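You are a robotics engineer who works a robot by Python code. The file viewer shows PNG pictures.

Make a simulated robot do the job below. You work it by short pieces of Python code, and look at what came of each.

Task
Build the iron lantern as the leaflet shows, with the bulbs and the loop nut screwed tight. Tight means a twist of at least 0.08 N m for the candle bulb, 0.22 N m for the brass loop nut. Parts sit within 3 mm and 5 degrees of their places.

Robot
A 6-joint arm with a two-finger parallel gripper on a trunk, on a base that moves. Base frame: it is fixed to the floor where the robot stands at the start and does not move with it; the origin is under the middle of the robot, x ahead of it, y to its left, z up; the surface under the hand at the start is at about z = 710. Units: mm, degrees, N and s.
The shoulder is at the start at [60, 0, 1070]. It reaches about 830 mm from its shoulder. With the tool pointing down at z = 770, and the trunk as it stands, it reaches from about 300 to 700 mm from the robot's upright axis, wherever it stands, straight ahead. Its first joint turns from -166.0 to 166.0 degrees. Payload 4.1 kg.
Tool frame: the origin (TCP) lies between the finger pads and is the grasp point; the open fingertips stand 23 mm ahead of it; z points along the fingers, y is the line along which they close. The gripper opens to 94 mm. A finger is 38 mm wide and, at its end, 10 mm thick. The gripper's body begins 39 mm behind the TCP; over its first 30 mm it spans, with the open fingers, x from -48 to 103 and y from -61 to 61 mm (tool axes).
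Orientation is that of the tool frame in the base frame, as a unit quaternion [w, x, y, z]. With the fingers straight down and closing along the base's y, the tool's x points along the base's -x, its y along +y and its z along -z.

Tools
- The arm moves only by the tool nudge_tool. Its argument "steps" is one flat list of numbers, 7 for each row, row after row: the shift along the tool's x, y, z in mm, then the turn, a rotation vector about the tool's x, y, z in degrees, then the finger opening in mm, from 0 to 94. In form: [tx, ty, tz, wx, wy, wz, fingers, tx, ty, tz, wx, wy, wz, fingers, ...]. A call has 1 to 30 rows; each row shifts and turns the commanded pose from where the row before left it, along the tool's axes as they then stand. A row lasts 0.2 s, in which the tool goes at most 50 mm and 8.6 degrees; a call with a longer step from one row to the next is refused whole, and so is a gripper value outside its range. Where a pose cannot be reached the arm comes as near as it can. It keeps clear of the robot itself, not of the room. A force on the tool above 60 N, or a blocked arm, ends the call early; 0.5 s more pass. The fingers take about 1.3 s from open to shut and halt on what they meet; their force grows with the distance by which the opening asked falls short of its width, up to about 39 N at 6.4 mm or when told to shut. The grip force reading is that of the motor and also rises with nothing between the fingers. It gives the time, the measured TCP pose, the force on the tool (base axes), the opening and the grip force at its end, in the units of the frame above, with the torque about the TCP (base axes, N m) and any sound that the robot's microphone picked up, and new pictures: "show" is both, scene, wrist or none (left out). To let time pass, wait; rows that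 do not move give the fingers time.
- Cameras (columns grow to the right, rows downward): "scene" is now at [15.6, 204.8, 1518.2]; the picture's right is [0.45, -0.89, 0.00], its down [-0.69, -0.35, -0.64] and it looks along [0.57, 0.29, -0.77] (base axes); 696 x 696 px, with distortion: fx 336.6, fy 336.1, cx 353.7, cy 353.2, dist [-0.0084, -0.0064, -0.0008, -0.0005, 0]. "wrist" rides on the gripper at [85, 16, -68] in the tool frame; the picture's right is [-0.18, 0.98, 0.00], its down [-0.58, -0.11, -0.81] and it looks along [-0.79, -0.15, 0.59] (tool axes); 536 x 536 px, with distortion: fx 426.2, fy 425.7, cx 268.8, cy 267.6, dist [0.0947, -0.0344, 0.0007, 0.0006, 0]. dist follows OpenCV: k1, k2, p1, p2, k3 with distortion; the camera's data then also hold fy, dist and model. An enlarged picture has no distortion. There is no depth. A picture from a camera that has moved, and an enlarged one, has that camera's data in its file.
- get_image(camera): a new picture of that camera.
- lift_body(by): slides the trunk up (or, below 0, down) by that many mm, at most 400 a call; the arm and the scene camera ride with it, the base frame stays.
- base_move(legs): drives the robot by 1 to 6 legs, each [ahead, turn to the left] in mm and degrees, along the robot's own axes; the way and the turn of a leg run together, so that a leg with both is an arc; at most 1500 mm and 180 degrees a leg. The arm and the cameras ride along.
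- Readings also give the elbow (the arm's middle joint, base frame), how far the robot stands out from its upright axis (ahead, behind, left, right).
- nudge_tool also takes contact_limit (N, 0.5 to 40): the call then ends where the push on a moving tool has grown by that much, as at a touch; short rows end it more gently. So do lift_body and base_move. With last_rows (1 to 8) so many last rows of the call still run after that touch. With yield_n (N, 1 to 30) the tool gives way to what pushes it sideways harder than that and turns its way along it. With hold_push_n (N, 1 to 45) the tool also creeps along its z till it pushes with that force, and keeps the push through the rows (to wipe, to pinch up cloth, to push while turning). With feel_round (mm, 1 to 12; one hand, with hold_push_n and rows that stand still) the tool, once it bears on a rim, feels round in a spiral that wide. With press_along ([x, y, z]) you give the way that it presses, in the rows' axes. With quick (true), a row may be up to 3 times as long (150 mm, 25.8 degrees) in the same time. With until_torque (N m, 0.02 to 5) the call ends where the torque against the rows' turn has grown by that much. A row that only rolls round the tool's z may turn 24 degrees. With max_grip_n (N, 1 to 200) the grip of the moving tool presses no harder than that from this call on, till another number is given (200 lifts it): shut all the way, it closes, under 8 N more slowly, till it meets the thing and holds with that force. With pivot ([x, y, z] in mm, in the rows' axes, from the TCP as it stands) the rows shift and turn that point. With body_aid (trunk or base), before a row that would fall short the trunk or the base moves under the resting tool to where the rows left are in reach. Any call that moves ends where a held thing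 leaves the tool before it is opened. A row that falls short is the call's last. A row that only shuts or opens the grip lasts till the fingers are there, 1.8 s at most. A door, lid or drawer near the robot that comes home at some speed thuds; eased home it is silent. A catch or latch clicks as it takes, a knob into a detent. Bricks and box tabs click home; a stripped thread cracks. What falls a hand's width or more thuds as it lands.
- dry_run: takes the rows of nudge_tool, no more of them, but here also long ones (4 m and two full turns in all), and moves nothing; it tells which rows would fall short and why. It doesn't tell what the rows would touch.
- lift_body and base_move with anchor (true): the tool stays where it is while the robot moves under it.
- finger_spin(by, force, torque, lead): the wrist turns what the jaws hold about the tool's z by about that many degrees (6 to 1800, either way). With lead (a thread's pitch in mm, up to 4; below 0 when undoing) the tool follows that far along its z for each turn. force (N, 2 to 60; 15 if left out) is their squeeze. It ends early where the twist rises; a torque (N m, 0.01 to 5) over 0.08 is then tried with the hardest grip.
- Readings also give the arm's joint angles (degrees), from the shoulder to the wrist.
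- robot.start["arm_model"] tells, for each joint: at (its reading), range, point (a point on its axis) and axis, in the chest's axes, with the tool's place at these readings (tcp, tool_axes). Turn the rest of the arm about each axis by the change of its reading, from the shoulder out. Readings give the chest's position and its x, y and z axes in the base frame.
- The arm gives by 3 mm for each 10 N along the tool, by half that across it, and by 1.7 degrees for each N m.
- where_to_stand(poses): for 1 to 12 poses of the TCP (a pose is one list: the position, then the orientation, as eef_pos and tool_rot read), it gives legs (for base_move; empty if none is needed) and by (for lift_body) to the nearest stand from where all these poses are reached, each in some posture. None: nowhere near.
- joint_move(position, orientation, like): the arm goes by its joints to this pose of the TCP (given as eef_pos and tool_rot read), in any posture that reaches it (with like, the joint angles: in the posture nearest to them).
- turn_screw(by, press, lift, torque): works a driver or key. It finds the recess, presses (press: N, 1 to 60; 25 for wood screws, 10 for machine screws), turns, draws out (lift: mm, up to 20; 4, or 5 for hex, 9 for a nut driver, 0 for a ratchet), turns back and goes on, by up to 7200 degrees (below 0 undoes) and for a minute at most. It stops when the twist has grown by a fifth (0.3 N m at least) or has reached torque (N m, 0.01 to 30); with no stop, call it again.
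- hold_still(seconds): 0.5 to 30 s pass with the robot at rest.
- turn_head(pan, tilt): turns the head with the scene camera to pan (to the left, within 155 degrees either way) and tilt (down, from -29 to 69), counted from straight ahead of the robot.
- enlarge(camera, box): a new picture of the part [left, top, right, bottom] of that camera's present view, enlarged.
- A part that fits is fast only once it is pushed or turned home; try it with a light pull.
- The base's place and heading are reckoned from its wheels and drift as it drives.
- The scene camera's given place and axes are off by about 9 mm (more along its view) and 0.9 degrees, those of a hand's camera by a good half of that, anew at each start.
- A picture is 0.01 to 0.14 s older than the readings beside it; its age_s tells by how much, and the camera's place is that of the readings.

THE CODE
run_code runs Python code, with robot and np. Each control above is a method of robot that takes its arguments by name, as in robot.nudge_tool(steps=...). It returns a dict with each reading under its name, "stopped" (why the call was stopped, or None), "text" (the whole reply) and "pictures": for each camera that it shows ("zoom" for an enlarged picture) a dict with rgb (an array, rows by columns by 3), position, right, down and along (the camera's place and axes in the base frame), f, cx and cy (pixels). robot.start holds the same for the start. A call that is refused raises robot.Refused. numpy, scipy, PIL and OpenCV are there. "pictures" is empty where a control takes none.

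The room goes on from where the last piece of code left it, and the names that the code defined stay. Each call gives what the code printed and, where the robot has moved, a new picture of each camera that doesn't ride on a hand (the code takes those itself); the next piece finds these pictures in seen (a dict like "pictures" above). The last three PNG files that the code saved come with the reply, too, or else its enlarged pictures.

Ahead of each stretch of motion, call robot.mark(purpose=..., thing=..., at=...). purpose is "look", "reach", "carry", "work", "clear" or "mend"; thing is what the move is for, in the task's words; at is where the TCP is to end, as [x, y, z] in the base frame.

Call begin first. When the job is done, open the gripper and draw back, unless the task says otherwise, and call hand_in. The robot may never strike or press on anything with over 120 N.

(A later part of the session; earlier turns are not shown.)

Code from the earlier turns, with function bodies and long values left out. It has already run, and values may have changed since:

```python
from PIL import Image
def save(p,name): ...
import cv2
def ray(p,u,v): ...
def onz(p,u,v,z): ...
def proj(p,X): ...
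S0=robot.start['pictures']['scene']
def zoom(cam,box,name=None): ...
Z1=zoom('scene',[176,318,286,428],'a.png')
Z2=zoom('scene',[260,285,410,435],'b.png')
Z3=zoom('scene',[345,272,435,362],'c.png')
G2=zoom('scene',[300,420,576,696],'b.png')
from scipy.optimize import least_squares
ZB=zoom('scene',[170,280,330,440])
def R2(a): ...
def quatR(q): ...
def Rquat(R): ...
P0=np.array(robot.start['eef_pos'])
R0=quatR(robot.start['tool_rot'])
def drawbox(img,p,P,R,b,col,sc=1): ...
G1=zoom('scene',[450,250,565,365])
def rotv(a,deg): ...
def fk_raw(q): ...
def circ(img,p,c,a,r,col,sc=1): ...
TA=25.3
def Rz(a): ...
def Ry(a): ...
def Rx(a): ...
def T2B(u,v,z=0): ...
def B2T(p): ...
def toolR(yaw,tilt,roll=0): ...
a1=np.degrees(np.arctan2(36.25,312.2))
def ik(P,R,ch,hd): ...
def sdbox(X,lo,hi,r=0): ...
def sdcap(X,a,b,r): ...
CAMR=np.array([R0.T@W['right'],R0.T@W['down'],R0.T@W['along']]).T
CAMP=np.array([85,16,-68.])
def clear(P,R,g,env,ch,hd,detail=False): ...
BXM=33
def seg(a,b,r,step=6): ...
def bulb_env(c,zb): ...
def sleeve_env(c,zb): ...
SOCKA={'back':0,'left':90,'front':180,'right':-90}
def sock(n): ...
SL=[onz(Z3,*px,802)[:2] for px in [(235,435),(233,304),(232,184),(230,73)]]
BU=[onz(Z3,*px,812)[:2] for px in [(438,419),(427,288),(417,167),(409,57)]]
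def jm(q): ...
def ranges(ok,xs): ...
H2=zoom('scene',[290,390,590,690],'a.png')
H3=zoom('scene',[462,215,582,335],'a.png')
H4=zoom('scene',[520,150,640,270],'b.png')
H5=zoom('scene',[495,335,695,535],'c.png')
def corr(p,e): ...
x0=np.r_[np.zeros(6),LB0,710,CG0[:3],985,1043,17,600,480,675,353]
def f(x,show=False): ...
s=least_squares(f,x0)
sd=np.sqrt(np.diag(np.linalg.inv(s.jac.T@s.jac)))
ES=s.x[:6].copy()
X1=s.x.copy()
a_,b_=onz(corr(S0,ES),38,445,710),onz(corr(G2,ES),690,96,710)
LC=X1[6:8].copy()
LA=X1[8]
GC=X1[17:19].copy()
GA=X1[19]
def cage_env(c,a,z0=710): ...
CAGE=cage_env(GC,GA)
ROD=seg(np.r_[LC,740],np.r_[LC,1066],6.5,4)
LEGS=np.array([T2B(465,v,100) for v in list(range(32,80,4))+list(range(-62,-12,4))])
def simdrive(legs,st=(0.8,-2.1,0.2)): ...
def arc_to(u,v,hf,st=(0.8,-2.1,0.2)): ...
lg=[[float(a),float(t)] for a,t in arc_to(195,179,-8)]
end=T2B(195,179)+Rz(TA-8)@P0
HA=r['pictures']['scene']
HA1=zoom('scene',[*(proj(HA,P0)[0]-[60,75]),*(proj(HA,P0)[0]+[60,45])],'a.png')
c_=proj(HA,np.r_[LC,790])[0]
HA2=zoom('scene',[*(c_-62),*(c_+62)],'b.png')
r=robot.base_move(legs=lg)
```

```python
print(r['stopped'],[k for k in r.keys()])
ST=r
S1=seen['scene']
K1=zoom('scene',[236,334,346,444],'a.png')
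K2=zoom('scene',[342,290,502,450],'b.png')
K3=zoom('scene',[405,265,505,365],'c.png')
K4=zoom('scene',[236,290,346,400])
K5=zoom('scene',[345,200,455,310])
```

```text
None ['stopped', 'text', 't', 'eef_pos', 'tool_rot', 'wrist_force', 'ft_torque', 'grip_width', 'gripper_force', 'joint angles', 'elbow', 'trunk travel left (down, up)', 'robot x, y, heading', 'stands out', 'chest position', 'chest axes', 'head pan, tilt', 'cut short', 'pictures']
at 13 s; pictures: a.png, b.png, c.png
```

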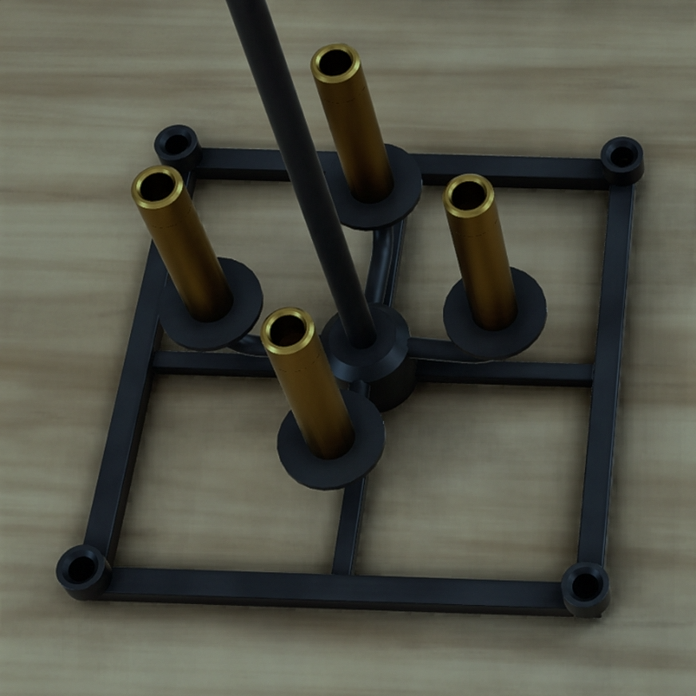

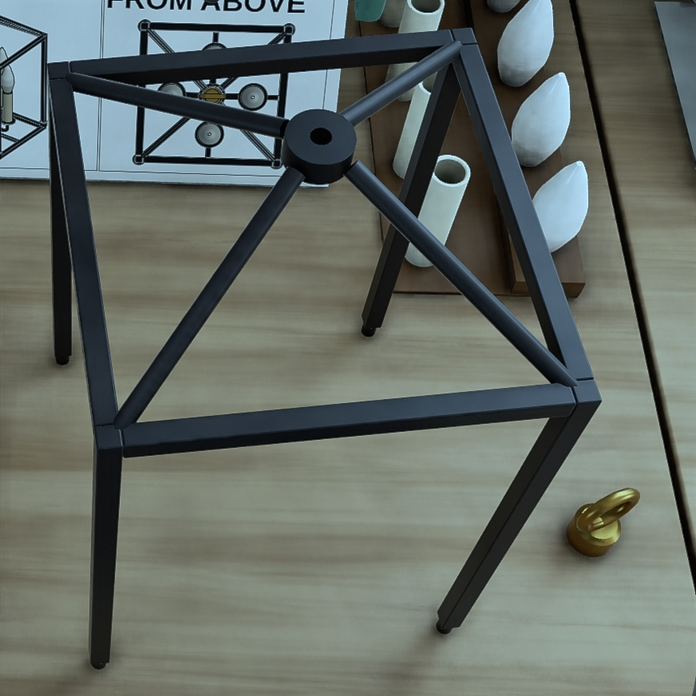

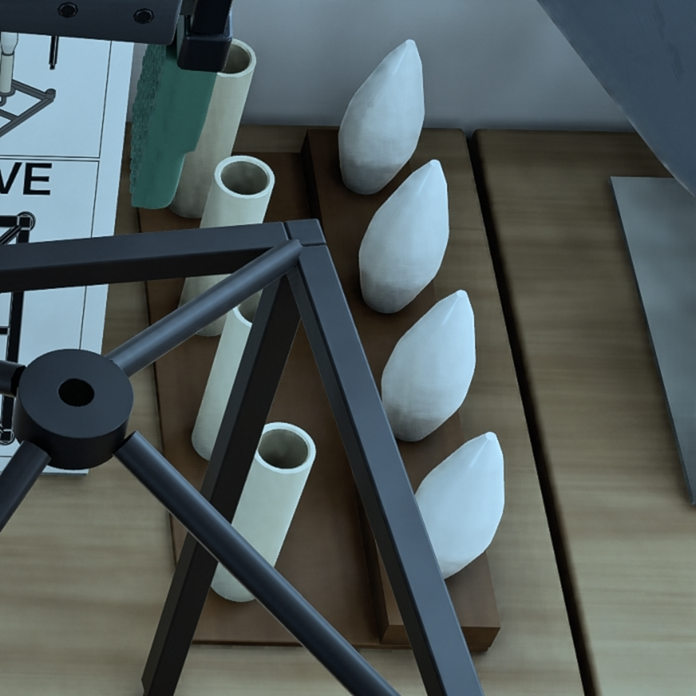

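```python
save(K4,'a.png');save(K5,'b.png')
W1=robot.get_image(camera='wrist')['pictures']['wrist'];save(W1,'c.png')
```

```text
at 13 s; pictures: a.png, b.png, c.png
```

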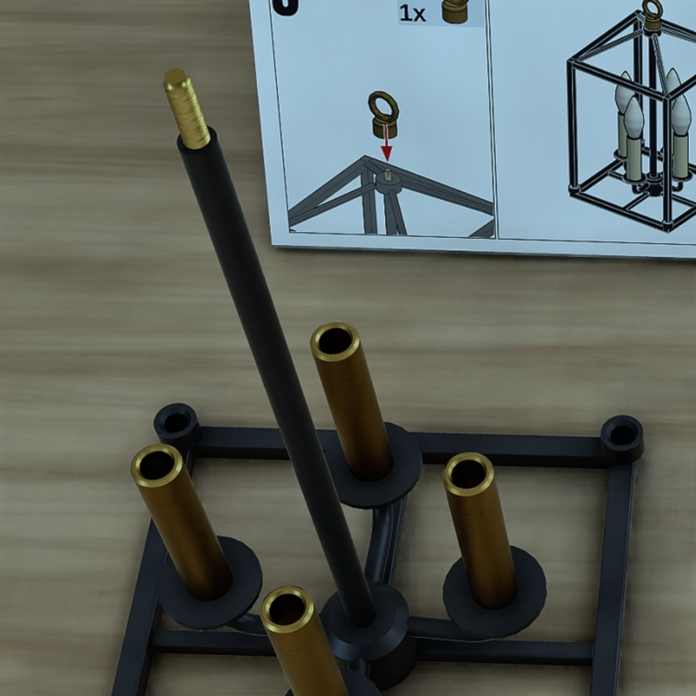

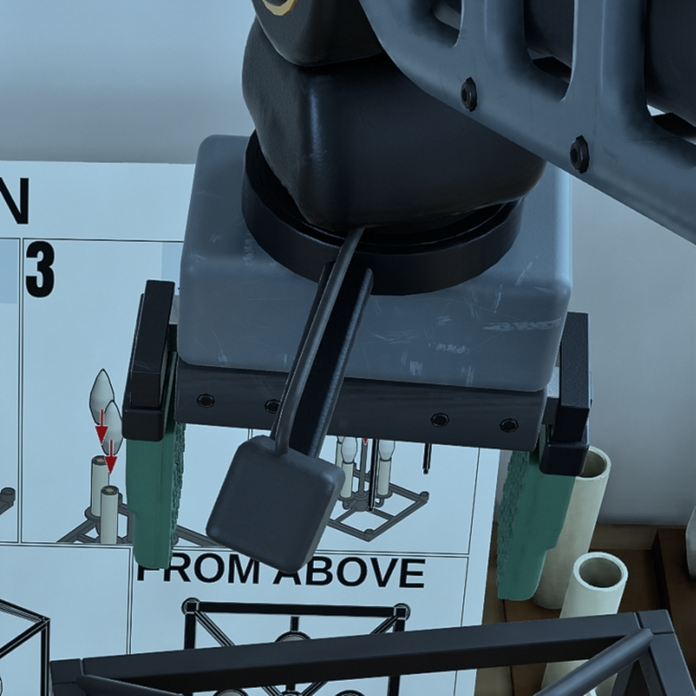

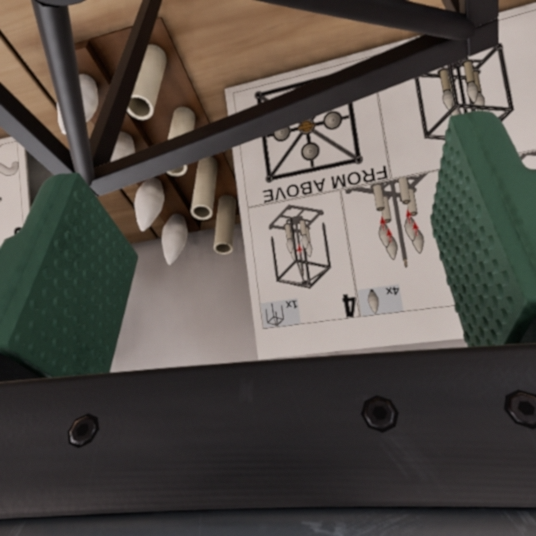

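```python
W1a=zoom('wrist',[50,70,260,280],'a.png')
W1b=zoom('wrist',[330,0,536,206],'b.png')
W1c=zoom('wrist',[0,150,240,390],'c.png')
```

```text
at 13 s; pictures: a.png, b.png, c.png
```

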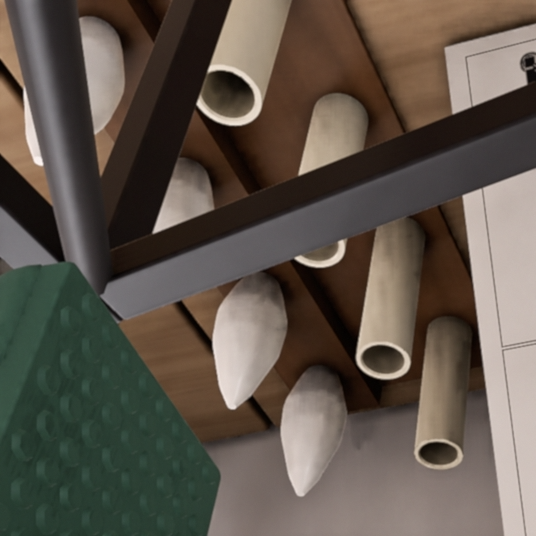

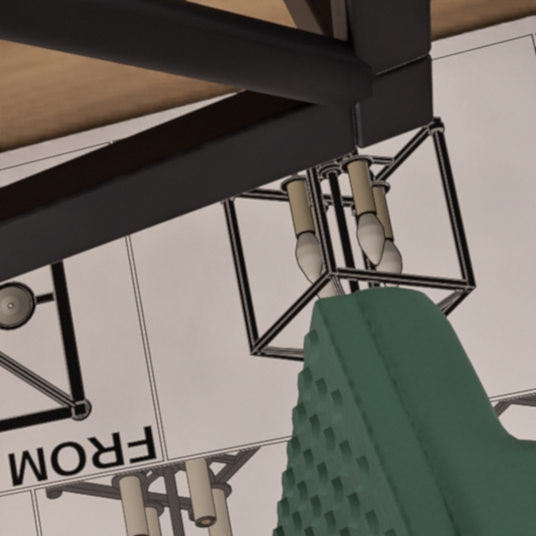

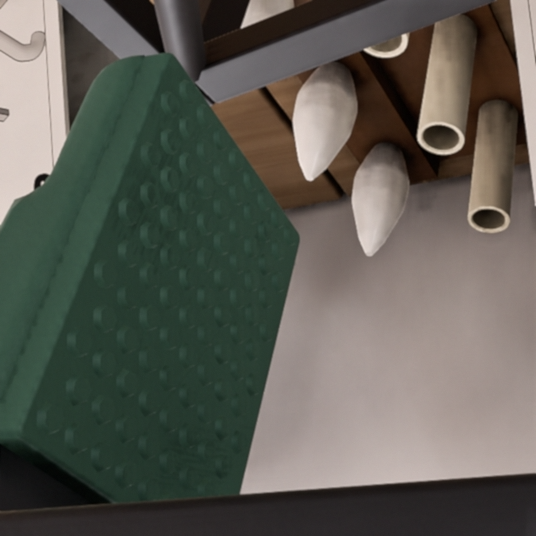

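```python
class NS: pass
PAR={}
def par(n,v,sd=None,mu=None):
    v=np.atleast_1d(np.array(v,float));PAR[n]=dict(v=v.copy(),sd=None if sd is None else np.broadcast_to(np.array(sd,float),v.shape),mu=v.copy() if mu is None else np.broadcast_to(np.array(mu,float),v.shape))
OBS=[]
def ob(p,cam,l,sg=1.5,stand=1,name=''): OBS.append(dict(p={k:v for k,v in p.items() if k!='rgb'},cam=cam,l=l,sg=sg,stand=stand,name=name))
def unpack(x):
    m=NS();i=0
    for n,d in PAR.items():
        k=len(d['v']);setattr(m,n,x[i] if k==1 else x[i:i+k]);i+=k
    return m
def point(m,k):
    if callable(k): return k(m)
    t=k[0]
    if t=='cup': return np.r_[m.LC+R2(m.LA)@np.array(k[1:])*m.h,m.zc]
    if t=='sock': return np.r_[m.LC+R2(m.LA+SOCKA[k[1]])@[m.r,0],m.zs]
    if t=='dish': return np.r_[m.LC+R2(m.LA+SOCKA[k[1]])@[m.r,0],m.zd]
    if t=='rod': return np.r_[m.LC,m.zr]
    if t=='tip': return np.r_[m.LC,m.zt]
    if t=='foot': return np.r_[m.GC+R2(m.GA)@np.array(k[1:])*m.h,m.zT+1]
    if t=='cor': return np.r_[m.GC+R2(m.GA)@np.array(k[1:])*m.h,m.zf]
    if t=='ocor': return np.r_[m.GC+R2(m.GA)@np.array(k[1:])*(m.h+m.bw),m.zf]
    if t=='hub': return np.r_[m.GC,m.zh]
    if t=='sl': return np.r_[m.S0+R2(m.SA)@[m.sp*k[1],0],m.zsl]
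    if t=='bu': return np.r_[m.S0+R2(m.SA)@[m.sp*k[1],-m.sw]+m.bo[2*k[1]:2*k[1]+2],m.zbu]
    if t=='tab': return np.r_[getattr(m,k[1]),m.zT]
    if t=='ftip': P,R,g=k[1];return P+R@[k[2]*m.fx,k[3]*(g/2+m.fy),m.fz]
    if t=='screw': P,R,g=k[1];return P+R@[m.scr[0],{0:m.scr[1],1:m.scr[2],2:-m.scr[2],3:-m.scr[1]}[k[2]],m.scr[3]]
def resid(x,show=False):
    m=unpack(x);res=[]
    for o in OBS:
        X=np.array([point(m,k) for k,_ in o['l']])
        if o['stand']==0: X=(X-[111,242,0])@Rz(m.dr[3]).T+[111,242,0]+m.dr[:3]
        if 'pe' in o: X=X+getattr(m,o['pe'])
        d=proj(corr(o['p'],m.ES if o['cam']=='s' else m.EW),X)-np.array([q for _,q in o['l']])
        if show: print(o['name'],d.ravel().round(1))
        res.append((d/o['sg']).ravel())
    for n,d in PAR.items():
        if d['sd'] is not None: res.append((np.atleast_1d(getattr(m,n))-d['mu'])/d['sd'])
    return np.concatenate(res)
def solve(show=True):
    global M,ES,EW
    s=least_squares(resid,np.concatenate([d['v'] for d in PAR.values()]),loss='soft_l1',f_scale=2.0)
    sd=np.sqrt(np.diag(np.linalg.pinv(s.jac.T@s.jac)));i=0
    if show: resid(s.x,True)
    for n,d in PAR.items():
        k=len(d['v']);d['v']=s.x[i:i+k].copy()
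        if show: print(n,d['v'],'+-',sd[i:i+k],end='; ')
        i+=k
    M=unpack(s.x);ES=M.ES;EW=M.EW;print()
par('ES',ES,[.7,.7,.7,5,5,12],0);par('EW',np.zeros(6),[.4,.4,.4,3,3,6],0);par('dr',np.zeros(4),[20,20,.5,3])
par('LC',LC);par('LA',LA);par('h',100);par('r',58);par('zs',858);par('zc',730);par('zr',1044);par('zt',1071);par('zd',768);par('zT',710,4)
par('GC',GC);par('GA',GA);par('zf',990);par('zh',1048);par('bw',5,1);par('S0',T2B(778,145)[:2]);par('SA',25);par('sp',72);par('sw',76);par('zsl',802);par('zbu',812);par('bo',np.zeros(8),.7)
par('t1',X1[23:25]);par('t2',X1[25:27]);par('fx',18,1.5);par('fy',0.5,.7);par('fz',22.5,.7);par('scr',[30,38,21,-50])
def PRG(r): return (np.array(r['eef_pos']),quatR(r['tool_rot']),r['grip_width'])
g0=PRG(robot.start);g1=PRG(ST)
ob(Z1,'s',[(('cup',-1,1),(86,600)),(('cup',-1,-1),(550,610)),(('cup',1,1),(225,235)),(('sock','back'),(326,131)),(('sock','left'),(148,234)),(('sock','front'),(246,352)),(('sock','right'),(428,240)),(('dish','front'),(315,476)),(('dish','right'),(481,366))],1,0,'Z1')
ob(ZB,'s',[(('rod',),(104,95)),(('tip',),(84,52))],1.5,0,'ZB')
ob(H3,'s',[(('cup',-1,1),(55,272)),(('cup',-1,-1),(261,625)),(('cup',1,1),(421,154)),(('cup',1,-1),(649,488)),(('sock','back'),(611,162)),(('sock','left'),(414,96)),(('sock','front'),(362,244)),(('sock','right'),(566,316)),(('dish','front'),(268,369)),(('dish','right'),(451,435)),(('dish','back'),(495,293)),(('foot',1,1),(641,644))],1,0,'H3')
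ob(H4,'s',[(('rod',),(453,208)),(('tip',),(512,135))],1.5,0,'H4')
ob(Z2,'s',[(('foot',-1,1),(167,671)),(('foot',-1,-1),(512,636)),(('foot',1,-1),(472,363)),(('cor',-1,1),(73,380)),(('cor',-1,-1),(526,337)),(('cor',1,-1),(472,39)),(('cor',1,1),(89,70)),(('hub',),(280,104))],1.2,0,'Z2')
ob(H5,'s',[(('foot',-1,1),(55,92)),(('foot',-1,-1),(233,330)),(('foot',1,-1),(450,197)),(('cor',-1,-1),(581,249)),(('tab','t1'),(567,122)),(('tab','t2'),(612,368))],1.2,0,'H5')
ob(Z3,'s',[(('tab','t1'),(87,491)),(('tab','t2'),(477,653))],3,0,'Z3t')
ob(Z3,'s',[(('sl',i),px) for i,px in enumerate([(235,435),(233,304),(232,184),(230,73)])]+[(('bu',i),px) for i,px in enumerate([(438,419),(427,288),(417,167),(409,57)])],1.2,0,'Z3')
ob(HA2,'s',[(('cup',-1,1),(236,651)),(('cup',1,1),(272,276)),(('sock','back'),(336,154)),(('sock','left'),(180,298)),(('sock','front'),(318,379)),(('sock','right'),(471,227)),(('dish','front'),(434,471)),(('dish','right'),(568,328))],1,0,'HA2')
ob(G1,'s',[(('screw',g0,i),((u+.5)/1.5-.5,(v+.5)/1.5-.5)) for i,(u,v) in enumerate([(244,602),(344,633),(595,709),(702,742)])],1,0,'G1')
ob(G1,'s',[(('ftip',g0,1,1),(115/1.5,817/1.5)),(('ftip',g0,1,-1),(610/1.5,985/1.5))],3,0,'G1f')
ob(HA1,'s',[(('screw',g0,0),(248,359)),(('screw',g0,2),(463,377)),(('screw',g0,3),(527,382))],1,1,'HA1')
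OBS[-2]['stand']=1;OBS[-3]['stand']=1
ob(K5,'s',[(('screw',g1,0),(206,401)),(('screw',g1,2),(440,420)),(('screw',g1,3),(509,425))],1,1,'K5')
ob(K5,'s',[(('ftip',g1,1,1),(167,569)),(('ftip',g1,1,-1),(499,598))],3,1,'K5f')
ob(K1,'s',[(('cup',-1,1),(82,568)),(('cup',-1,-1),(585,584)),(('cup',1,1),(176,142)),(('cup',1,-1),(622,155)),(('sock','back'),(335,63)),(('sock','left'),(157,187)),(('sock','front'),(288,330)),(('sock','right'),(469,195)),(('dish','front'),(330,437)),(('dish','right'),(495,312)),(('dish','left'),(211,301))],1,1,'K1')
ob(K4,'s',[(('rod',),(197,141)),(('tip',),(176,77))],1.5,1,'K4')
ob(K2,'s',[(('foot',-1,1),(99,663)),(('foot',-1,-1),(444,628)),(('foot',1,-1),(368,331)),(('foot',1,1),(63,359)),(('cor',-1,1),(107,436)),(('cor',-1,-1),(585,391)),(('cor',1,-1),(462,36)),(('cor',1,1),(60,70)),(('hub',),(320,135))],1.2,1,'K2')
ob(K3,'s',[(('sl',0),(284,447)),(('sl',2),(244,177)),(('hub',),(76,392)),(('ocor',1,-1),(317,219))]+[(('bu',i),px) for i,px in enumerate([(491,436),(461,293),(436,163),(411,42)])],1.2,1,'K3')
ob(W1a,'w',[(('sl',0),(229,95)),(('sl',2),(383,360)),(('sl',3),(439,454)),(('bu',2),(233,407)),(('bu',3),(300,494)),(('bu',0),(38,163)),(('ocor',1,-1),(124,320))],1.5,1,'W1a')
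ob(W1b,'w',[(('ocor',1,1),(434,119))],4,1,'W1b')
ob(W1b,'w',[(('ftip',g1,1,1),(316,297))],7,1,'W1bf')
ob(W1c,'w',[(('ftip',g1,1,-1),(174,54)),(('ftip',g1,-1,-1),(300,235))],6,1,'W1cf')
ob(W1,'w',[(('screw',g1,2),(83,430)),(('screw',g1,1),(380,413)),(('screw',g1,0),(524,408))],1.5,1,'W1')
solve()
```

```text
Z1 [-1.6  0.2 -1.9  1.7  0.3  0.2 -0.4 -0.2 -0.3  0.2 -0.5  0.2 -0.7 -0.4  0.7 -1.1  0.4  0.1]
ZB [ 0.9 -1.3 -0.8 -1. ]
H3 [ 0.7  0.2  1.2 -1.1  0.  -0.4  1.3 -0.8  0.   0.5 -0.6  0.1  0.4  0.4 -0.1 -0.4  1.3  0.1  0.3  0.3  0.6  0.2 -1.7  0.3]
H4 [-1.2  0.4 -0.6  0.5]
Z2 [-0.8 -0.5 -0.2 -0.9 -1.6  0.2 -0.3  0.1  2.1  1.4  1.2  1.2 -0.8  1.2  0.3  0. ]
H5 [ 0.2 -0.9  0.4 -0.3 -0.4  0.2 -1.4 -1.3 -0.6 -0.1  0.4  0.5]
Z3t [ 1.9 -2.1 -3.   0.8]
Z3 [-0.7 -0.9 -0.1 -0.5 -0.4 -0.2  0.5  0.6  0.  -0.7 -0.4 -1.1  0.7 -0.4  0.4 -0.7]
HA2 [ 0.5  1.2  1.5  1.9  0.7 -0.8  1.  -0.7  0.5  0.5  0.7  0.2 -0.5  0.5  0.2  0.2]
G1 [ 0.9  0.4  0.3  0.1  0.4  1.  -0.3  0.7]
G1f [-0.6  2.1 -0.9 -0.2]
HA1 [2.3 1.5 2.2 1.5 1.2 1.8]
K5 [-2.3 -4.8 -1.4 -4.2 -1.5 -3.4]
K5f [-1.5 -2.2 -2.2 -1.2]
K1 [-1.5 -0.4  0.3  0.6 -0.5  1.  -0.2  0.1  0.1 -0.4  0.  -0.6 -0.6 -0.3 -0.8  0.1  1.2  0.8 -0.2 -1.  -0.6  1.6]
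K4 [ 1.1 -1.5  0.4 -0.3]
K2 [-0.5 -1.7 -0.4 -2.3 -0.9 -0.5 -1.2  0.1  1.9  0.4  0.6 -0.4  0.6  0.2 -1.5  0.3  0.3  0.6]
K3 [-0.3  0.9  1.1  0.4 -0.6 -0.5 -2.4  0.4  1.  -0.1  0.7  0.7 -0.5  0.   0.1  0.8]
W1a [ -1.5   0.    1.1  -0.1   0.6  -0.3   0.1  -0.8   1.6  -0.1   2.   -2.2 -25.3  10.2]
W1b [-13.1   4.7]
W1bf [-0.   0.5]
W1cf [ 1.  -5.   0.2 -4.5]
W1 [ 0.5 -1.1 -0.  -0.3  1.2  0.5]
ES [ -0.41  -0.42   0.62  -6.67  -1.83 -18.4 ] +- [0.04 0.04 0.03 0.42 0.65 0.74]; EW [ 0.23 -0.28 -0.45  4.    0.18 -1.22] +- [0.08 0.1  0.15 0.28 0.63 1.21]; dr [-16.98   8.03   0.6    0.91] +- [0.52 0.72 0.39 0.05]; LC [358.99 753.58] +- [1.09 1.08]; LA [23.7] +- [0.07]; h [100.68] +- [0.29]; r [58.34] +- [0.19]; zs [856.01] +- [2.08]; zc [728.59] +- [2.4]; zr [1043.12] +- [1.65]; zt [1070.72] +- [1.58]; zd [766.] +- [2.31]; zT [706.54] +- [2.31]; GC [454.94 492.98] +- [1.25 0.34]; GA [31.75] +- [0.08]; zf [987.71] +- [1.68]; zh [1047.02] +- [1.56]; bw [4.91] +- [0.41]; S0 [662.33 447.29] +- [1.79 0.42]; SA [23.79] +- [0.13]; sp [71.93] +- [0.33]; sw [76.72] +- [0.52]; zsl [805.33] +- [2.14]; zbu [815.92] +- [2.11]; bo [-0.06 -0.21 -0.2   0.2  -0.05  0.01 -0.06 -0.16] +- [0.48 0.46 0.49 0.45 0.49 0.44 0.54 0.48]; t1 [693.66 524.59] +- [2.09 1.  ]; t2 [678.3  344.36] +- [2.03 0.86]; fx [18.27] +- [0.58]; fy [1.1] +- [0.36]; fz [21.86] +- [0.67]; scr [ 26.13  39.43  21.71 -50.08] +- [1.07 0.17 0.14 1.09];
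at 13 s; pictures: none, as the robot has not moved
```

```python
for o in OBS:
    if o['name']=='W1a': o['l']=o['l'][:-1]
solve(False)
TA=24.0
def refresh():
    global LC,LA,GC,GA,SL,BU,CAGE,ROD
    LC=M.LC.copy();LA=M.LA;GC=M.GC.copy();GA=M.GA
    SL=[point(M,('sl',i))[:2] for i in range(4)];BU=[point(M,('bu',i))[:2] for i in range(4)]
    CAGE=cage_env(GC,GA,M.zf-280);ROD=seg(np.r_[LC,740],np.r_[LC,M.zt-5],6.5,4)
refresh()
def sock(n): return LC+R2(LA+SOCKA[n])@[M.r,0]
CHE=np.array(ST['chest position']);HD=18.2
print('robot',B2T(CHE),'sl',[B2T(np.r_[x,0])[:2] for x in SL],'bu',[B2T(np.r_[x,0])[:2] for x in BU],'L',B2T(np.r_[LC,0]),'G',B2T(np.r_[GC,0]))
print('table back edge',B2T(onz(corr(K3,ES),520,131,M.zT)),'leaflet foot',B2T(np.r_[M.t1,0]))
def tri(l):
    A=np.zeros((3,3));b=np.zeros(3)
    for o,d in l: Q=np.eye(3)-np.outer(d,d);A+=Q;b+=Q@o
    X=np.linalg.solve(A,b);return X,[float(np.linalg.norm(np.cross(X-o,d)).round(2)) for o,d in l]
def ray0(p,u,v):
    o,d=ray(corr(p,ES),u,v);Ri=Rz(-M.dr[3]);return Ri@(o-M.dr[:3]-[111,242,0])+[111,242,0],Ri@d
LT,e_=tri([ray0(S0,357.3,238),ray(corr(W1,EW),259,360)]);print('leaflet top right',B2T(LT),e_)
LT2,e_=tri([ray0(S0,218,236.7),ray(corr(S1,ES),269,224)]);print('leaflet top left',B2T(LT2),e_)
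print('window corner',[ (B2T(x[0]),x[1]) for x in [tri([ray0(S0,483,184),ray(corr(S1,ES),574,163)])]])
```

```text
robot [ 198.88  178.22 1071.1 ] sl [array([786.79, 139.64]), array([858.68, 139.35]), array([930.57, 139.06]), array([1002.46,  138.77])] bu [array([786.38,  62.72]), array([858.3 ,  62.76]), array([930.24,  62.31]), array([1002.03,   61.84])] L [631.96 541.43   0.  ] G [613.45 265.75   0.  ]
table back edge [1056.63  -25.68  710.91] leaflet foot [843.13 197.5    0.  ]
leaflet top right [988.41 196.84 977.9 ] [0.24, 0.24]
leaflet top left [1005.24  620.49  969.37] [0.41, 0.41]
window corner [(array([1136.15, -177.33, 1069.95]), [0.94, 0.94])]
at 13 s; pictures: none, as the robot has not moved
```

```python
LEAF=np.vstack([seg(T2B(843+(v-197)*.03,v,709),T2B(990+(v-197)*.03,v,976),2,5) for v in [198,203,210]+list(range(225,625,15))])
WALL=np.array([np.r_[T2B(1058+20,v,z),20] for v in range(-50,260,15) for z in range(720,1000,15)])
TRAY=np.vstack([seg(T2B(750,v,712),T2B(1040,v,712),18) for v in (45,62,80)])
def STATIC(): return np.vstack([CAGE,ROD,LEAF,WALL,TRAY])
for zc in (1071,1040):
    ch=np.r_[CHE[:2],zc];print('zc',zc)
    for kind,L in (('s',SL),('b',BU)):
        for i in range(4):
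            env=np.vstack([STATIC()]+([sleeve_env(c,716) for c in SL[i+1:]]+[bulb_env(c,733) for c in BU] if kind=='s' else [bulb_env(c,733) for c in BU[i+1:]]))
            out=[]
            for th in (10,15,20,25,30,40,45,50):
                best=None
                for yw in range(-20,61,5):
                    c,k,q,D=clear(np.r_[L[i],795 if kind=='s' else 777],toolR(TA+yw,th),42 if kind=='s' else 55,env,ch,HD)
                    if D<649 and jm(q)>3 and (best is None or c>best[0]): best=(c,yw,k,D)
                out.append(f"{th}:"+(f"{best[0]:.0f}{best[2][:2]}@{best[1]}({best[3]:.0f})" if best else '-'))
            print(' ',kind,i,' '.join(out))
SOCKS=np.vstack([sleeve_env(sock(n),767) for n in SOCKA])
for n in SOCKA:
      for kind in 'bs':
        env=np.vstack([STATIC()]+([SOCKS]+[bulb_env(sock(m),856) for m in SOCKA if m!=n] if kind=='b' else [sleeve_env(sock(m),767) for m in SOCKA if m!=n]))
        out=[]
        for th in (10,15,20,25,30,40,45,50):
            xs=list(range(SOCKA[n]+180-150,SOCKA[n]+180+151,5));ok=[]
            for yw in xs:
                cs=[clear(np.r_[sock(n),z],toolR(TA+yw,th),46 if kind=='b' else 36,env,CHE,HD) for z in ((900,925) if kind=='b' else (846,880,910,945))]
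                ok.append(all(c>7 and D<647 and jm(q)>3 for c,k,q,D in cs))
            sh=360 if n in('front','left') else 0
            out.append(f"{th}:{[(a-sh,b-sh) for a,b in ranges(ok,xs)]}")
        print(' ',n,kind,' '.join(out))
```

```text
zc 1071
  s 0 10:18bo@55(524) 15:18bo@55(518) 20:18bo@55(512) 25:17bo@60(514) 30:13bo@60(511) 40:10bo@30(461) 45:10bo@30(456) 50:10bo@30(453)
  s 1 10:23fi@25(583) 15:23fi@25(571) 20:22fi@25(559) 25:22fi@25(549) 30:21bo@25(539) 40:21fi@20(518) 45:19bo@20(511) 50:14bo@25(512)
  s 2 10:- 15:9bo@0(636) 20:12bo@40(639) 25:14bo@35(626) 30:15bo@30(613) 40:18bo@25(592) 45:18bo@25(585) 50:14bo@25(580)
  s 3 10:- 15:- 20:- 25:- 30:- 40:-11el@5(647) 45:-1el@10(641) 50:3el@15(638)
  b 0 10:23fi@0(523) 15:22fi@0(509) 20:21fi@0(497) 25:21fi@5(487) 30:20fi@0(474) 40:20fi@5(459) 45:20fi@5(453) 50:20fi@10(453)
  b 1 10:23fi@0(592) 15:22fi@0(578) 20:21fi@0(565) 25:21fi@5(554) 30:20fi@5(543) 40:20fi@-5(521) 45:20ca@0(515) 50:14fi@35(553)
  b 2 10:- 15:10up@-5(647) 20:21fi@0(634) 25:21fi@0(621) 30:20fi@0(610) 40:20fi@5(593) 45:20fi@-15(581) 50:14fi@35(618)
  b 3 10:- 15:- 20:- 25:- 30:- 40:- 45:-18up@-10(649) 50:-3up@-5(642)
zc 1040
  s 0 10:18bo@55(519) 15:18bo@55(512) 20:18bo@55(506) 25:17bo@60(507) 30:13bo@60(505) 40:10bo@30(452) 45:10bo@30(447) 50:10bo@30(443)
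  s 1 10:23fi@25(578) 15:23fi@25(566) 20:22fi@25(554) 25:22fi@25(543) 30:21bo@25(533) 40:21fi@20(510) 45:19bo@20(503) 50:14bo@25(503)
  s 2 10:-7up@0(646) 15:9bo@0(631) 20:12bo@40(635) 25:14bo@35(621) 30:15bo@30(607) 40:18bo@25(585) 45:18bo@25(578) 50:14bo@25(572)
  s 3 10:- 15:- 20:- 25:- 30:- 40:-10up@5(641) 45:-2el@10(634) 50:2el@15(631)
  b 0 10:23fi@0(517) 15:22fi@0(503) 20:21fi@0(490) 25:21fi@5(479) 30:20fi@0(466) 40:20fi@5(450) 45:20fi@0(439) 50:20fi@5(437)
  b 1 10:23fi@0(586) 15:22fi@0(572) 20:21fi@0(559) 25:21fi@5(548) 30:20fi@5(536) 40:20fi@-5(513) 45:20ca@0(506) 50:14fi@35(544)
  b 2 10:- 15:5up@-5(642) 20:21fi@0(628) 25:21fi@0(615) 30:20fi@0(603) 40:20fi@5(585) 45:20fi@-15(573) 50:14fi@35(610)
  b 3 10:- 15:- 20:- 25:- 30:- 40:- 45:-13up@-5(642) 50:-5up@-5(634)
  back b 10:[(135, 205)] 15:[(130, 205)] 20:[(120, 205)] 25:[(115, 205)] 30:[(110, 190)] 40:[(100, 170)] 45:[(100, 160)] 50:[(110, 155)]
  back s 10:[(135, 185)] 15:[(130, 195)] 20:[(120, 200)] 25:[(115, 205)] 30:[(110, 185)] 40:[(120, 165)] 45:[(130, 155)] 50:[(145, 150)]
  left b 10:[(-115, -45)] 15:[(-115, -40)] 20:[(-115, -30)] 25:[(-115, -25)] 30:[(-100, -20)] 40:[(-80, -10)] 45:[(-70, -15)] 50:[(-70, -15)]
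  left s 10:[(-95, -45)] 15:[(-105, -40)] 20:[(-110, -30)] 25:[(-115, -25)] 30:[(-95, -20)] 40:[(-75, -10)] 45:[(-70, -10)] 50:[(-65, -15)]
  front b 10:[(-45, 45)] 15:[(-50, 50)] 20:[(-60, 60)] 25:[(-65, 65)] 30:[(-70, 70)] 40:[(-80, 40), (55, 80)] 45:[(-80, 40), (60, 75)] 50:[(-75, 35), (65, 75)]
  front s 10:[(-45, 45)] 15:[(-50, 50)] 20:[(-60, 60)] 25:[(-65, 65)] 30:[(-70, 45), (55, 70)] 40:[(-80, 40), (60, 80)] 45:[(-80, 35), (65, 80)] 50:[(-80, 30)]
  right b 10:[(45, 70)] 15:[(40, 70)] 20:[(30, 70), (145, 150)] 25:[(25, 85), (145, 155)] 30:[(20, 70), (145, 160)] 40:[(10, 30), (50, 55), (145, 170)] 45:[(10, 30), (150, 165)] 50:[(15, 25), (155, 165)]
  right s 10:[(45, 70)] 15:[(40, 65)] 20:[(30, 65), (145, 150)] 25:[(25, 55), (145, 155)] 30:[(20, 35), (45, 50), (145, 160)] 40:[(10, 30), (160, 170)] 45:[(10, 25), (165, 170)] 50:[(10, 20)]
at 13 s; pictures: none, as the robot has not moved
```

```python
A2=corr(zoom('scene',[230,140,696,640]),ES)
img=cv2.resize(np.clip(255*(A2['rgb']/255.)**0.7,0,255).astype(np.uint8),None,fx=1.5,fy=1.5,interpolation=cv2.INTER_CUBIC)
q,D=ik(g1[0],g1[1],CHE,HD);print(q)
S_=CHE+Rz(HD)@[60,0,0];A_=Rz(HD-q[0]);RU=A_@Ry(q[1]);E_=S_+RU@[36.25,0,312.2];R3=A_@Ry(q[1]+q[2])
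for s_ in (-1,1):
    circ(img,A2,E_+s_*52*A_[:,1],A_[:,1],43,(255,0,0),1.5);circ(img,A2,S_+s_*55*A_[:,1],A_[:,1],48,(255,0,0),1.5)
drawbox(img,A2,S_,RU,(-38,38,-42,42,70,270),(0,255,0),1.5)
drawbox(img,A2,E_,R3,(-36-35,10,-38,38,30,108),(0,255,255),1.5)
drawbox(img,A2,E_,R3,(-36-28,-36+28,-30,30,120,305),(255,255,0),1.5)
drawbox(img,A2,g1[0],R3@Ry(q[4]),(-33,33,-40,40,-209,-107),(255,0,255),1.5)
Image.fromarray(img).save('a.png')
K5c=corr(K5,ES);img=cv2.resize(np.clip(255*(K5['rgb']/255.)**0.7,0,255).astype(np.uint8),None,fx=1.5,fy=1.5,interpolation=cv2.INTER_CUBIC)
drawbox(img,K5c,g1[0],g1[1],(-30,30,-48,48,-92,-40),(255,0,0),1.5)
drawbox(img,K5c,g1[0]+g1[1]@CAMP,g1[1]@CAMR,(-14,14,-14,14,-16,6),(0,255,0),1.5)
drawbox(img,K5c,g1[0],g1[1],(-22,22,47,61,-55,3),(255,255,0),1.5);drawbox(img,K5c,g1[0],g1[1],(-22,22,-61,-47,-55,3),(255,255,0),1.5)
Image.fromarray(img).save('b.png')
env=np.vstack([STATIC(),SOCKS])
for th in (20,25):
    print([(yw,)+tuple((lambda c,k,q,D:(round(c),k,round(jm(q))))(*clear(np.r_[sock('right'),z],toolR(TA+yw,th),46,env,CHE,HD)) for z in (900,925)) for yw in (60,75,90,105)])
```

```text
[-22.44  14.57  97.13   0.    68.3   22.45]
[(60, (19, 'finger', 36), (19, 'cam', 36)), (75, (23, 'finger', 38), (6, 'cam', 38)), (90, (21, 'bracket', 41), (2, 'bracket', 41)), (105, (19, 'bracket', 45), (-1, 'bracket', 45))]
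[(60, (18, 'finger', 33), (18, 'finger', 33)), (75, (19, 'wrist', 36), (13, 'bracket', 36)), (90, (16, 'wrist', 39), (5, 'bracket', 39)), (105, (17, 'wrist', 44), (3, 'bracket', 44))]
at 13 s; pictures: a.png, b.png
```

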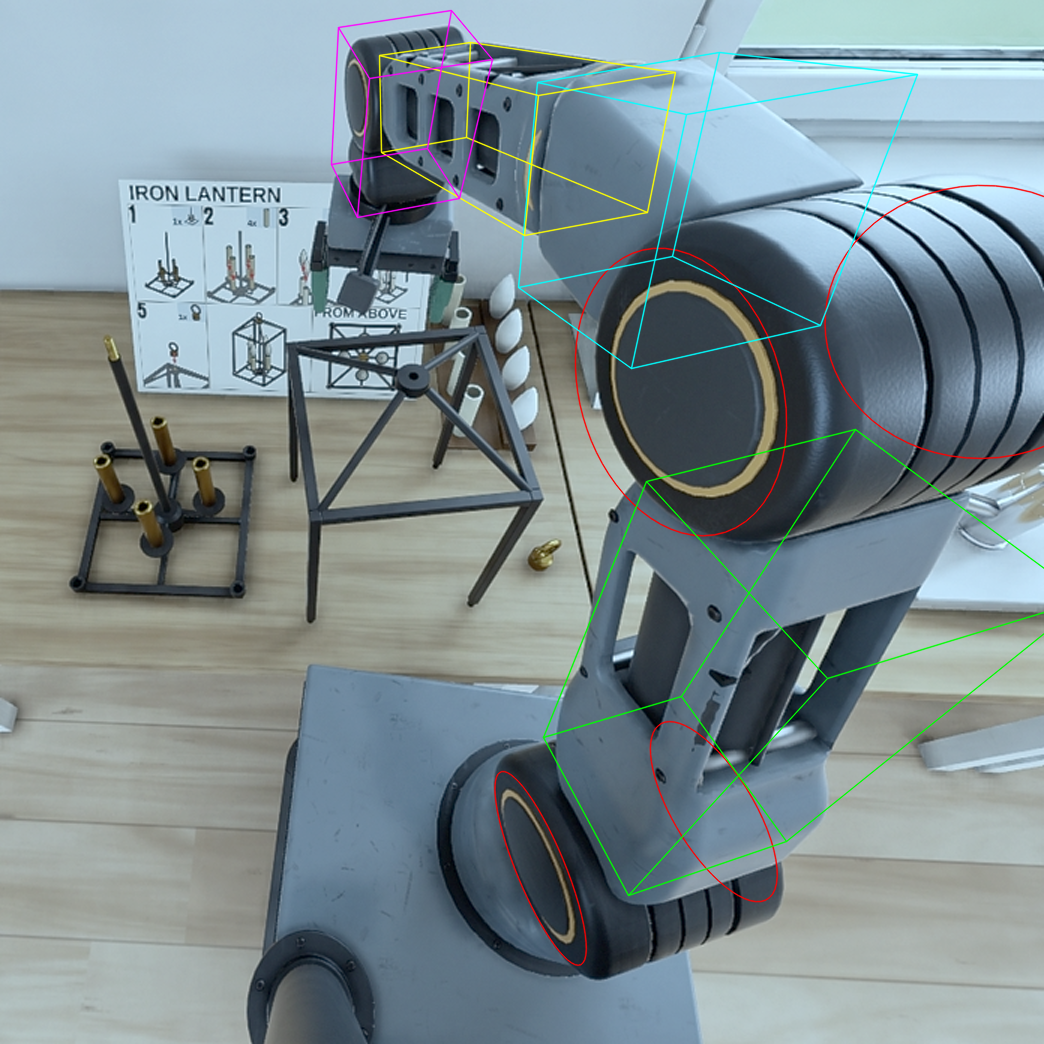

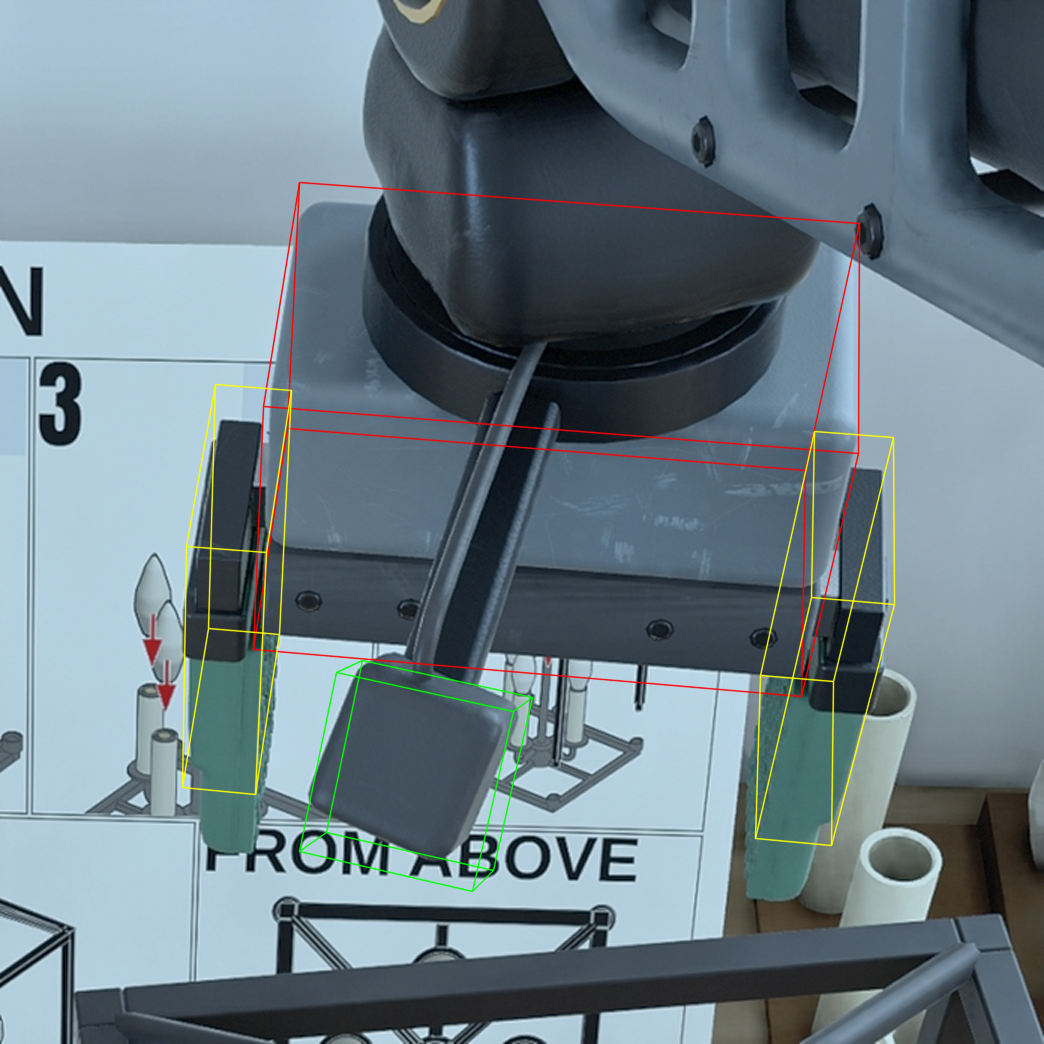

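```python
def sdcyl(X,r,hw,rr):  # axis y
    d=np.c_[np.hypot(X[:,0],X[:,2])-(r-rr),np.abs(X[:,1])-(hw-rr)]
    return np.linalg.norm(np.maximum(d,0),axis=1)+np.minimum(d.max(1),0)-rr
def clear(P,R,g,env,ch,hd,detail=False):
    q,D=ik(P,R,ch,hd)
    X=env[:,:3];rad=env[:,3];Xt=(X-P)@R;o={}
    o['body']=sdbox(Xt,(-BXM,-48,-92),(30,48,-40),3)
    Xa=Xt.copy();Xa[:,1]=np.abs(Xa[:,1])
    o['finger']=np.minimum(sdbox(Xa,(-19,g/2,-39),(19,g/2+10,23),2),sdbox(Xa,(-20,g/2,-55),(20,g/2+14,3),2))
    o['flange']=sdbox(Xt,(-35,-35,-107),(35,35,-85),10)
    o['cam']=sdbox((Xt-CAMP)@CAMR,(-14,-14,-18),(14,14,4),2)
    o['bracket']=sdcap(Xt,np.array([35,6,-98.]),np.array([88,16,-82.]),8)
    if q is not None:
        S=ch+Rz(hd)@[60,0,0];A=Rz(hd-q[0]);RU=A@Ry(q[1]);E=S+RU@[36.25,0,312.2];R3=A@Ry(q[1]+q[2]);Wr=P-177*R[:,2]
        R4=R3@Rz(q[3]);R5=R4@Ry(q[4])
        o['wrist']=sdbox((X-Wr)@R5,(-33,-40,-32),(33,40,70),10)
        o['fore']=sdbox((X-Wr)@R4,(-31,-33,-230),(31,33,-20),6)
        o['elbow']=np.minimum(sdcyl((X-E)@A,45,53,8),sdbox((X-E)@R3,(-72,-38,20),(25,38,110),8))
        o['upper']=sdbox((X-S)@RU@Ry(a1),(-50,-43,0),(43,43,300),8)
    m={k:float((v-rad).min()) for k,v in o.items()}
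    if detail: return m,q,D
    k=min(m,key=m.get);return m[k],k,q,D
BXM=31
def after(a,t):
    h=HD+t/2;return CHE+np.r_[a*np.cos(np.radians(h)),a*np.sin(np.radians(h)),0],HD+t
for a,t in ((0,0),(22,-14),(25,-20)):
    ch,hd=after(a,t);print('leg',a,t,'gap',(Rz(-hd)@(T2B(473.5,72)-ch))[0]-257,'deck',(sdbox((CAGE[:,:3]-ch*[1,1,0])@Rz(hd),(-130,-195,780),(190,195,920))-7).min(),'shoulder',B2T(ch+Rz(hd)@[60,0,0]))
    for kind,L in (('s',SL),('b',BU)):
        for i in (2,3):
            env=np.vstack([STATIC()]+([sleeve_env(c,716) for c in SL[i+1:]]+[bulb_env(c,733) for c in BU] if kind=='s' else [bulb_env(c,733) for c in BU[i+1:]]))
            out=[]
            for th in (15,20,25,35,40,45,50):
                best=None
                for yw in range(-20,61,5):
                    c,k,q,D=clear(np.r_[L[i],795 if kind=='s' else 777],toolR(TA+yw,th),42 if kind=='s' else 55,env,ch,hd)
                    if D<647 and jm(q)>3 and (best is None or c>best[0]): best=(c,yw,k,D)
                out.append(f"{th}:"+(f"{best[0]:.0f}{best[2][:2]}@{best[1]}({best[3]:.0f})" if best else '-'))
            print(' ',kind,i,' '.join(out))
    for n in SOCKA:
        env=np.vstack([STATIC()]+[SOCKS]+[bulb_env(sock(m),856) for m in SOCKA if m!=n]);out=[]
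        for th in (15,20,25,40):
            xs=list(range(SOCKA[n]+180-100,SOCKA[n]+180+101,5));ok=[]
            for yw in xs:
                c,k,q,D=clear(np.r_[sock(n),905],toolR(TA+yw,th),46,env,ch,hd);ok.append(c>7 and D<647 and jm(q)>3)
            sh=360 if n in('front','left') else 0
            out.append(f"{th}:{[(a-sh,b-sh) for a,b in ranges(ok,xs)]}")
        print(' ',n,' '.join(out))
```

```text
leg 0 0 gap 26.9469945653359 deck 86.424321012353 shoulder [ 258.57  172.15 1071.1 ]
  s 2 15:9bo@0(636) 20:13ca@40(639) 25:14bo@35(626) 35:16bo@30(604) 40:19bo@25(592) 45:18bo@20(580) 50:17fl@25(580)
  s 3 15:- 20:- 25:- 35:- 40:-12el@0(646) 45:-4el@5(639) 50:1el@20(642)
  b 2 15:16el@-5(647) 20:21fi@0(634) 25:21fi@0(621) 35:20fi@0(599) 40:20fi@5(593) 45:20fi@-15(581) 50:14fi@35(618)
  b 3 15:- 20:- 25:- 35:- 40:- 45:- 50:3el@-5(642)
  back 15:[(125, 205)] 20:[(120, 205)] 25:[(115, 205)] 40:[(100, 170)]
  left 15:[(-115, -35)] 20:[(-115, -30)] 25:[(-115, -25)] 40:[(-80, -10)]
  front 15:[(-55, 55)] 20:[(-60, 60)] 25:[(-65, 65)] 40:[(-80, 40), (55, 80)]
  right 15:[(35, 115)] 20:[(30, 115), (145, 150)] 25:[(25, 115), (145, 155)] 40:[(10, 30), (45, 55), (145, 170)]
leg 22 -14 gap 15.527008953140978 deck 62.128972503917154 shoulder [ 276.79  153.02 1071.1 ]
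  s 2 15:11ca@45(632) 20:13ca@40(620) 25:14bo@35(606) 35:16bo@30(584) 40:19bo@25(572) 45:18bo@20(560) 50:17fl@25(560)
  s 3 15:- 20:- 25:- 35:10el@0(638) 40:17el@25(641) 45:20el@10(622) 50:17bo@25(628)
  b 2 15:22fi@0(627) 20:21fi@0(613) 25:21fi@0(601) 35:20fi@0(579) 40:20fi@5(572) 45:20fi@-15(562) 50:17fo@-20(558)
  b 3 15:- 20:- 25:- 35:5el@-5(647) 40:20fi@5(640) 45:19ca@-10(629) 50:12el@-15(624)
  back 15:[(125, 210)] 20:[(120, 210)] 25:[(115, 210)] 40:[(100, 170)]
  left 15:[(-115, -35)] 20:[(-115, -30)] 25:[(-115, -25)] 40:[(-75, -10)]
  front 15:[(-55, 55)] 20:[(-60, 60)] 25:[(-65, 65)] 40:[(-80, 45), (60, 80)]
  right 15:[(35, 115)] 20:[(30, 115), (145, 150)] 25:[(25, 115), (145, 155)] 40:[(10, 35), (50, 55), (145, 170)]
leg 25 -20 gap 11.852790874227821 deck 67.26848388978269 shoulder [ 276.96  145.29 1071.1 ]
  s 2 15:11ca@45(631) 20:13ca@40(619) 25:14bo@35(606) 35:16bo@30(583) 40:19bo@25(571) 45:18bo@20(559) 50:17fl@25(559)
  s 3 15:- 20:- 25:- 35:11el@20(645) 40:19el@20(636) 45:21bo@10(622) 50:17bo@25(627)
  b 2 15:22fi@0(625) 20:21fi@0(612) 25:21fi@0(600) 35:20fi@0(578) 40:20fi@5(570) 45:20fi@-15(561) 50:18ca@-20(557)
  b 3 15:- 20:- 25:- 35:10el@-5(646) 40:20fi@5(639) 45:19ca@-10(628) 50:13ca@-15(623)
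  back 15:[(125, 210)] 20:[(120, 210)] 25:[(115, 210)] 40:[(100, 170)]
  left 15:[(-115, -35)] 20:[(-115, -30)] 25:[(-105, -25)] 40:[(-70, -10)]
  front 15:[(-55, 55)] 20:[(-60, 60)] 25:[(-65, 65)] 40:[(-80, 45), (60, 80)]
  right 15:[(35, 115)] 20:[(30, 115), (145, 150)] 25:[(25, 115), (145, 155)] 40:[(10, 35), (50, 55), (145, 170)]
at 13 s; pictures: none, as the robot has not moved
```

```python
ch,hd=after(20,-15)
robot.mark(purpose='reach',thing='candle sleeve',at=[float(x) for x in ch*[1,1,0]+Rz(hd)@P0])
r=robot.base_move(legs=[[20,-15]]);print(r['stopped'],r['text'])
ST2a=r;S2a=r['pictures']['scene']
def zat(cam,X,half,name=None,p=None):
    p=p or robot.get_image(camera=cam)['pictures'][cam]
    n=696 if cam=='scene' else 536
    c=proj(corr(p,ES if cam=='scene' else EW),X)[0];c=np.clip(np.round(c),half,n-half)
    return zoom(cam,[*(c-half),*(c+half)],name)
N0=zat('scene',PRG(r)[0]+[0,0,45],58);gN0=PRG(r)
N0b=zat('scene',np.r_[LC,790],62)
r=robot.turn_head(pan=72,tilt=60);print(r['text']);ST2=r;S2=r['pictures']['scene']
N1=zat('scene',np.r_[LC,790],62,'a.png');N2=zat('scene',np.r_[GC,880],110,'b.png');N3=zat('scene',np.r_[(SL[1]+BU[2])/2,780],62,'c.png')
```

```text
None t: 14.9
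eef_pos: [584.1, 443.4, 1095.5]
tool_rot: [0.001, -0.031, 1.0, 0.001]
wrist_force: [-0.2, 0.0, 0.4]
ft_torque: [0.02, -0.01, -0.02]
grip_width: 93.9
gripper_force: 0.1
joint angles: [-22.3, 14.5, 0.0, 97.2, 0.0, 68.3, 22.3]
elbow: [292.6, 298.5, 1364.9]
trunk travel left (down, up): [-500.0, 90.0]
robot x, y, heading: [128.7, 243.8, 3.8]
stands out: [515.0, 261.0, 287.0, 268.0]
chest position: [127.9, 246.9, 1070.4]
chest axes: [[0.998, 0.0633, 0.0], [-0.0633, 0.998, 0.0], [0.0, 0.0, 1.0]]
head pan, tilt: [8.1, 56.0]
t: 16.7
eef_pos: [584.1, 443.0, 1095.6]
tool_rot: [0.001, -0.031, 1.0, 0.001]
wrist_force: [0.0, -0.7, -0.6]
ft_torque: [0.01, -0.01, 0.02]
grip_width: 93.9
gripper_force: 0.1
joint angles: [-22.3, 14.5, 0.0, 97.2, 0.0, 68.3, 22.3]
elbow: [290.5, 300.4, 1362.4]
trunk travel left (down, up): [-500.0, 90.0]
robot x, y, heading: [128.5, 243.8, 3.8]
stands out: [515.0, 261.0, 278.0, 268.0]
chest position: [127.7, 246.9, 1070.4]
chest axes: [[0.998, 0.0625, 0.0], [-0.0625, 0.998, -0.0001], [0.0, 0.0001, 1.0]]
head pan, tilt: [71.9, 60.0]
at 17 s; pictures: scene, a.png, b.png, c.png
```

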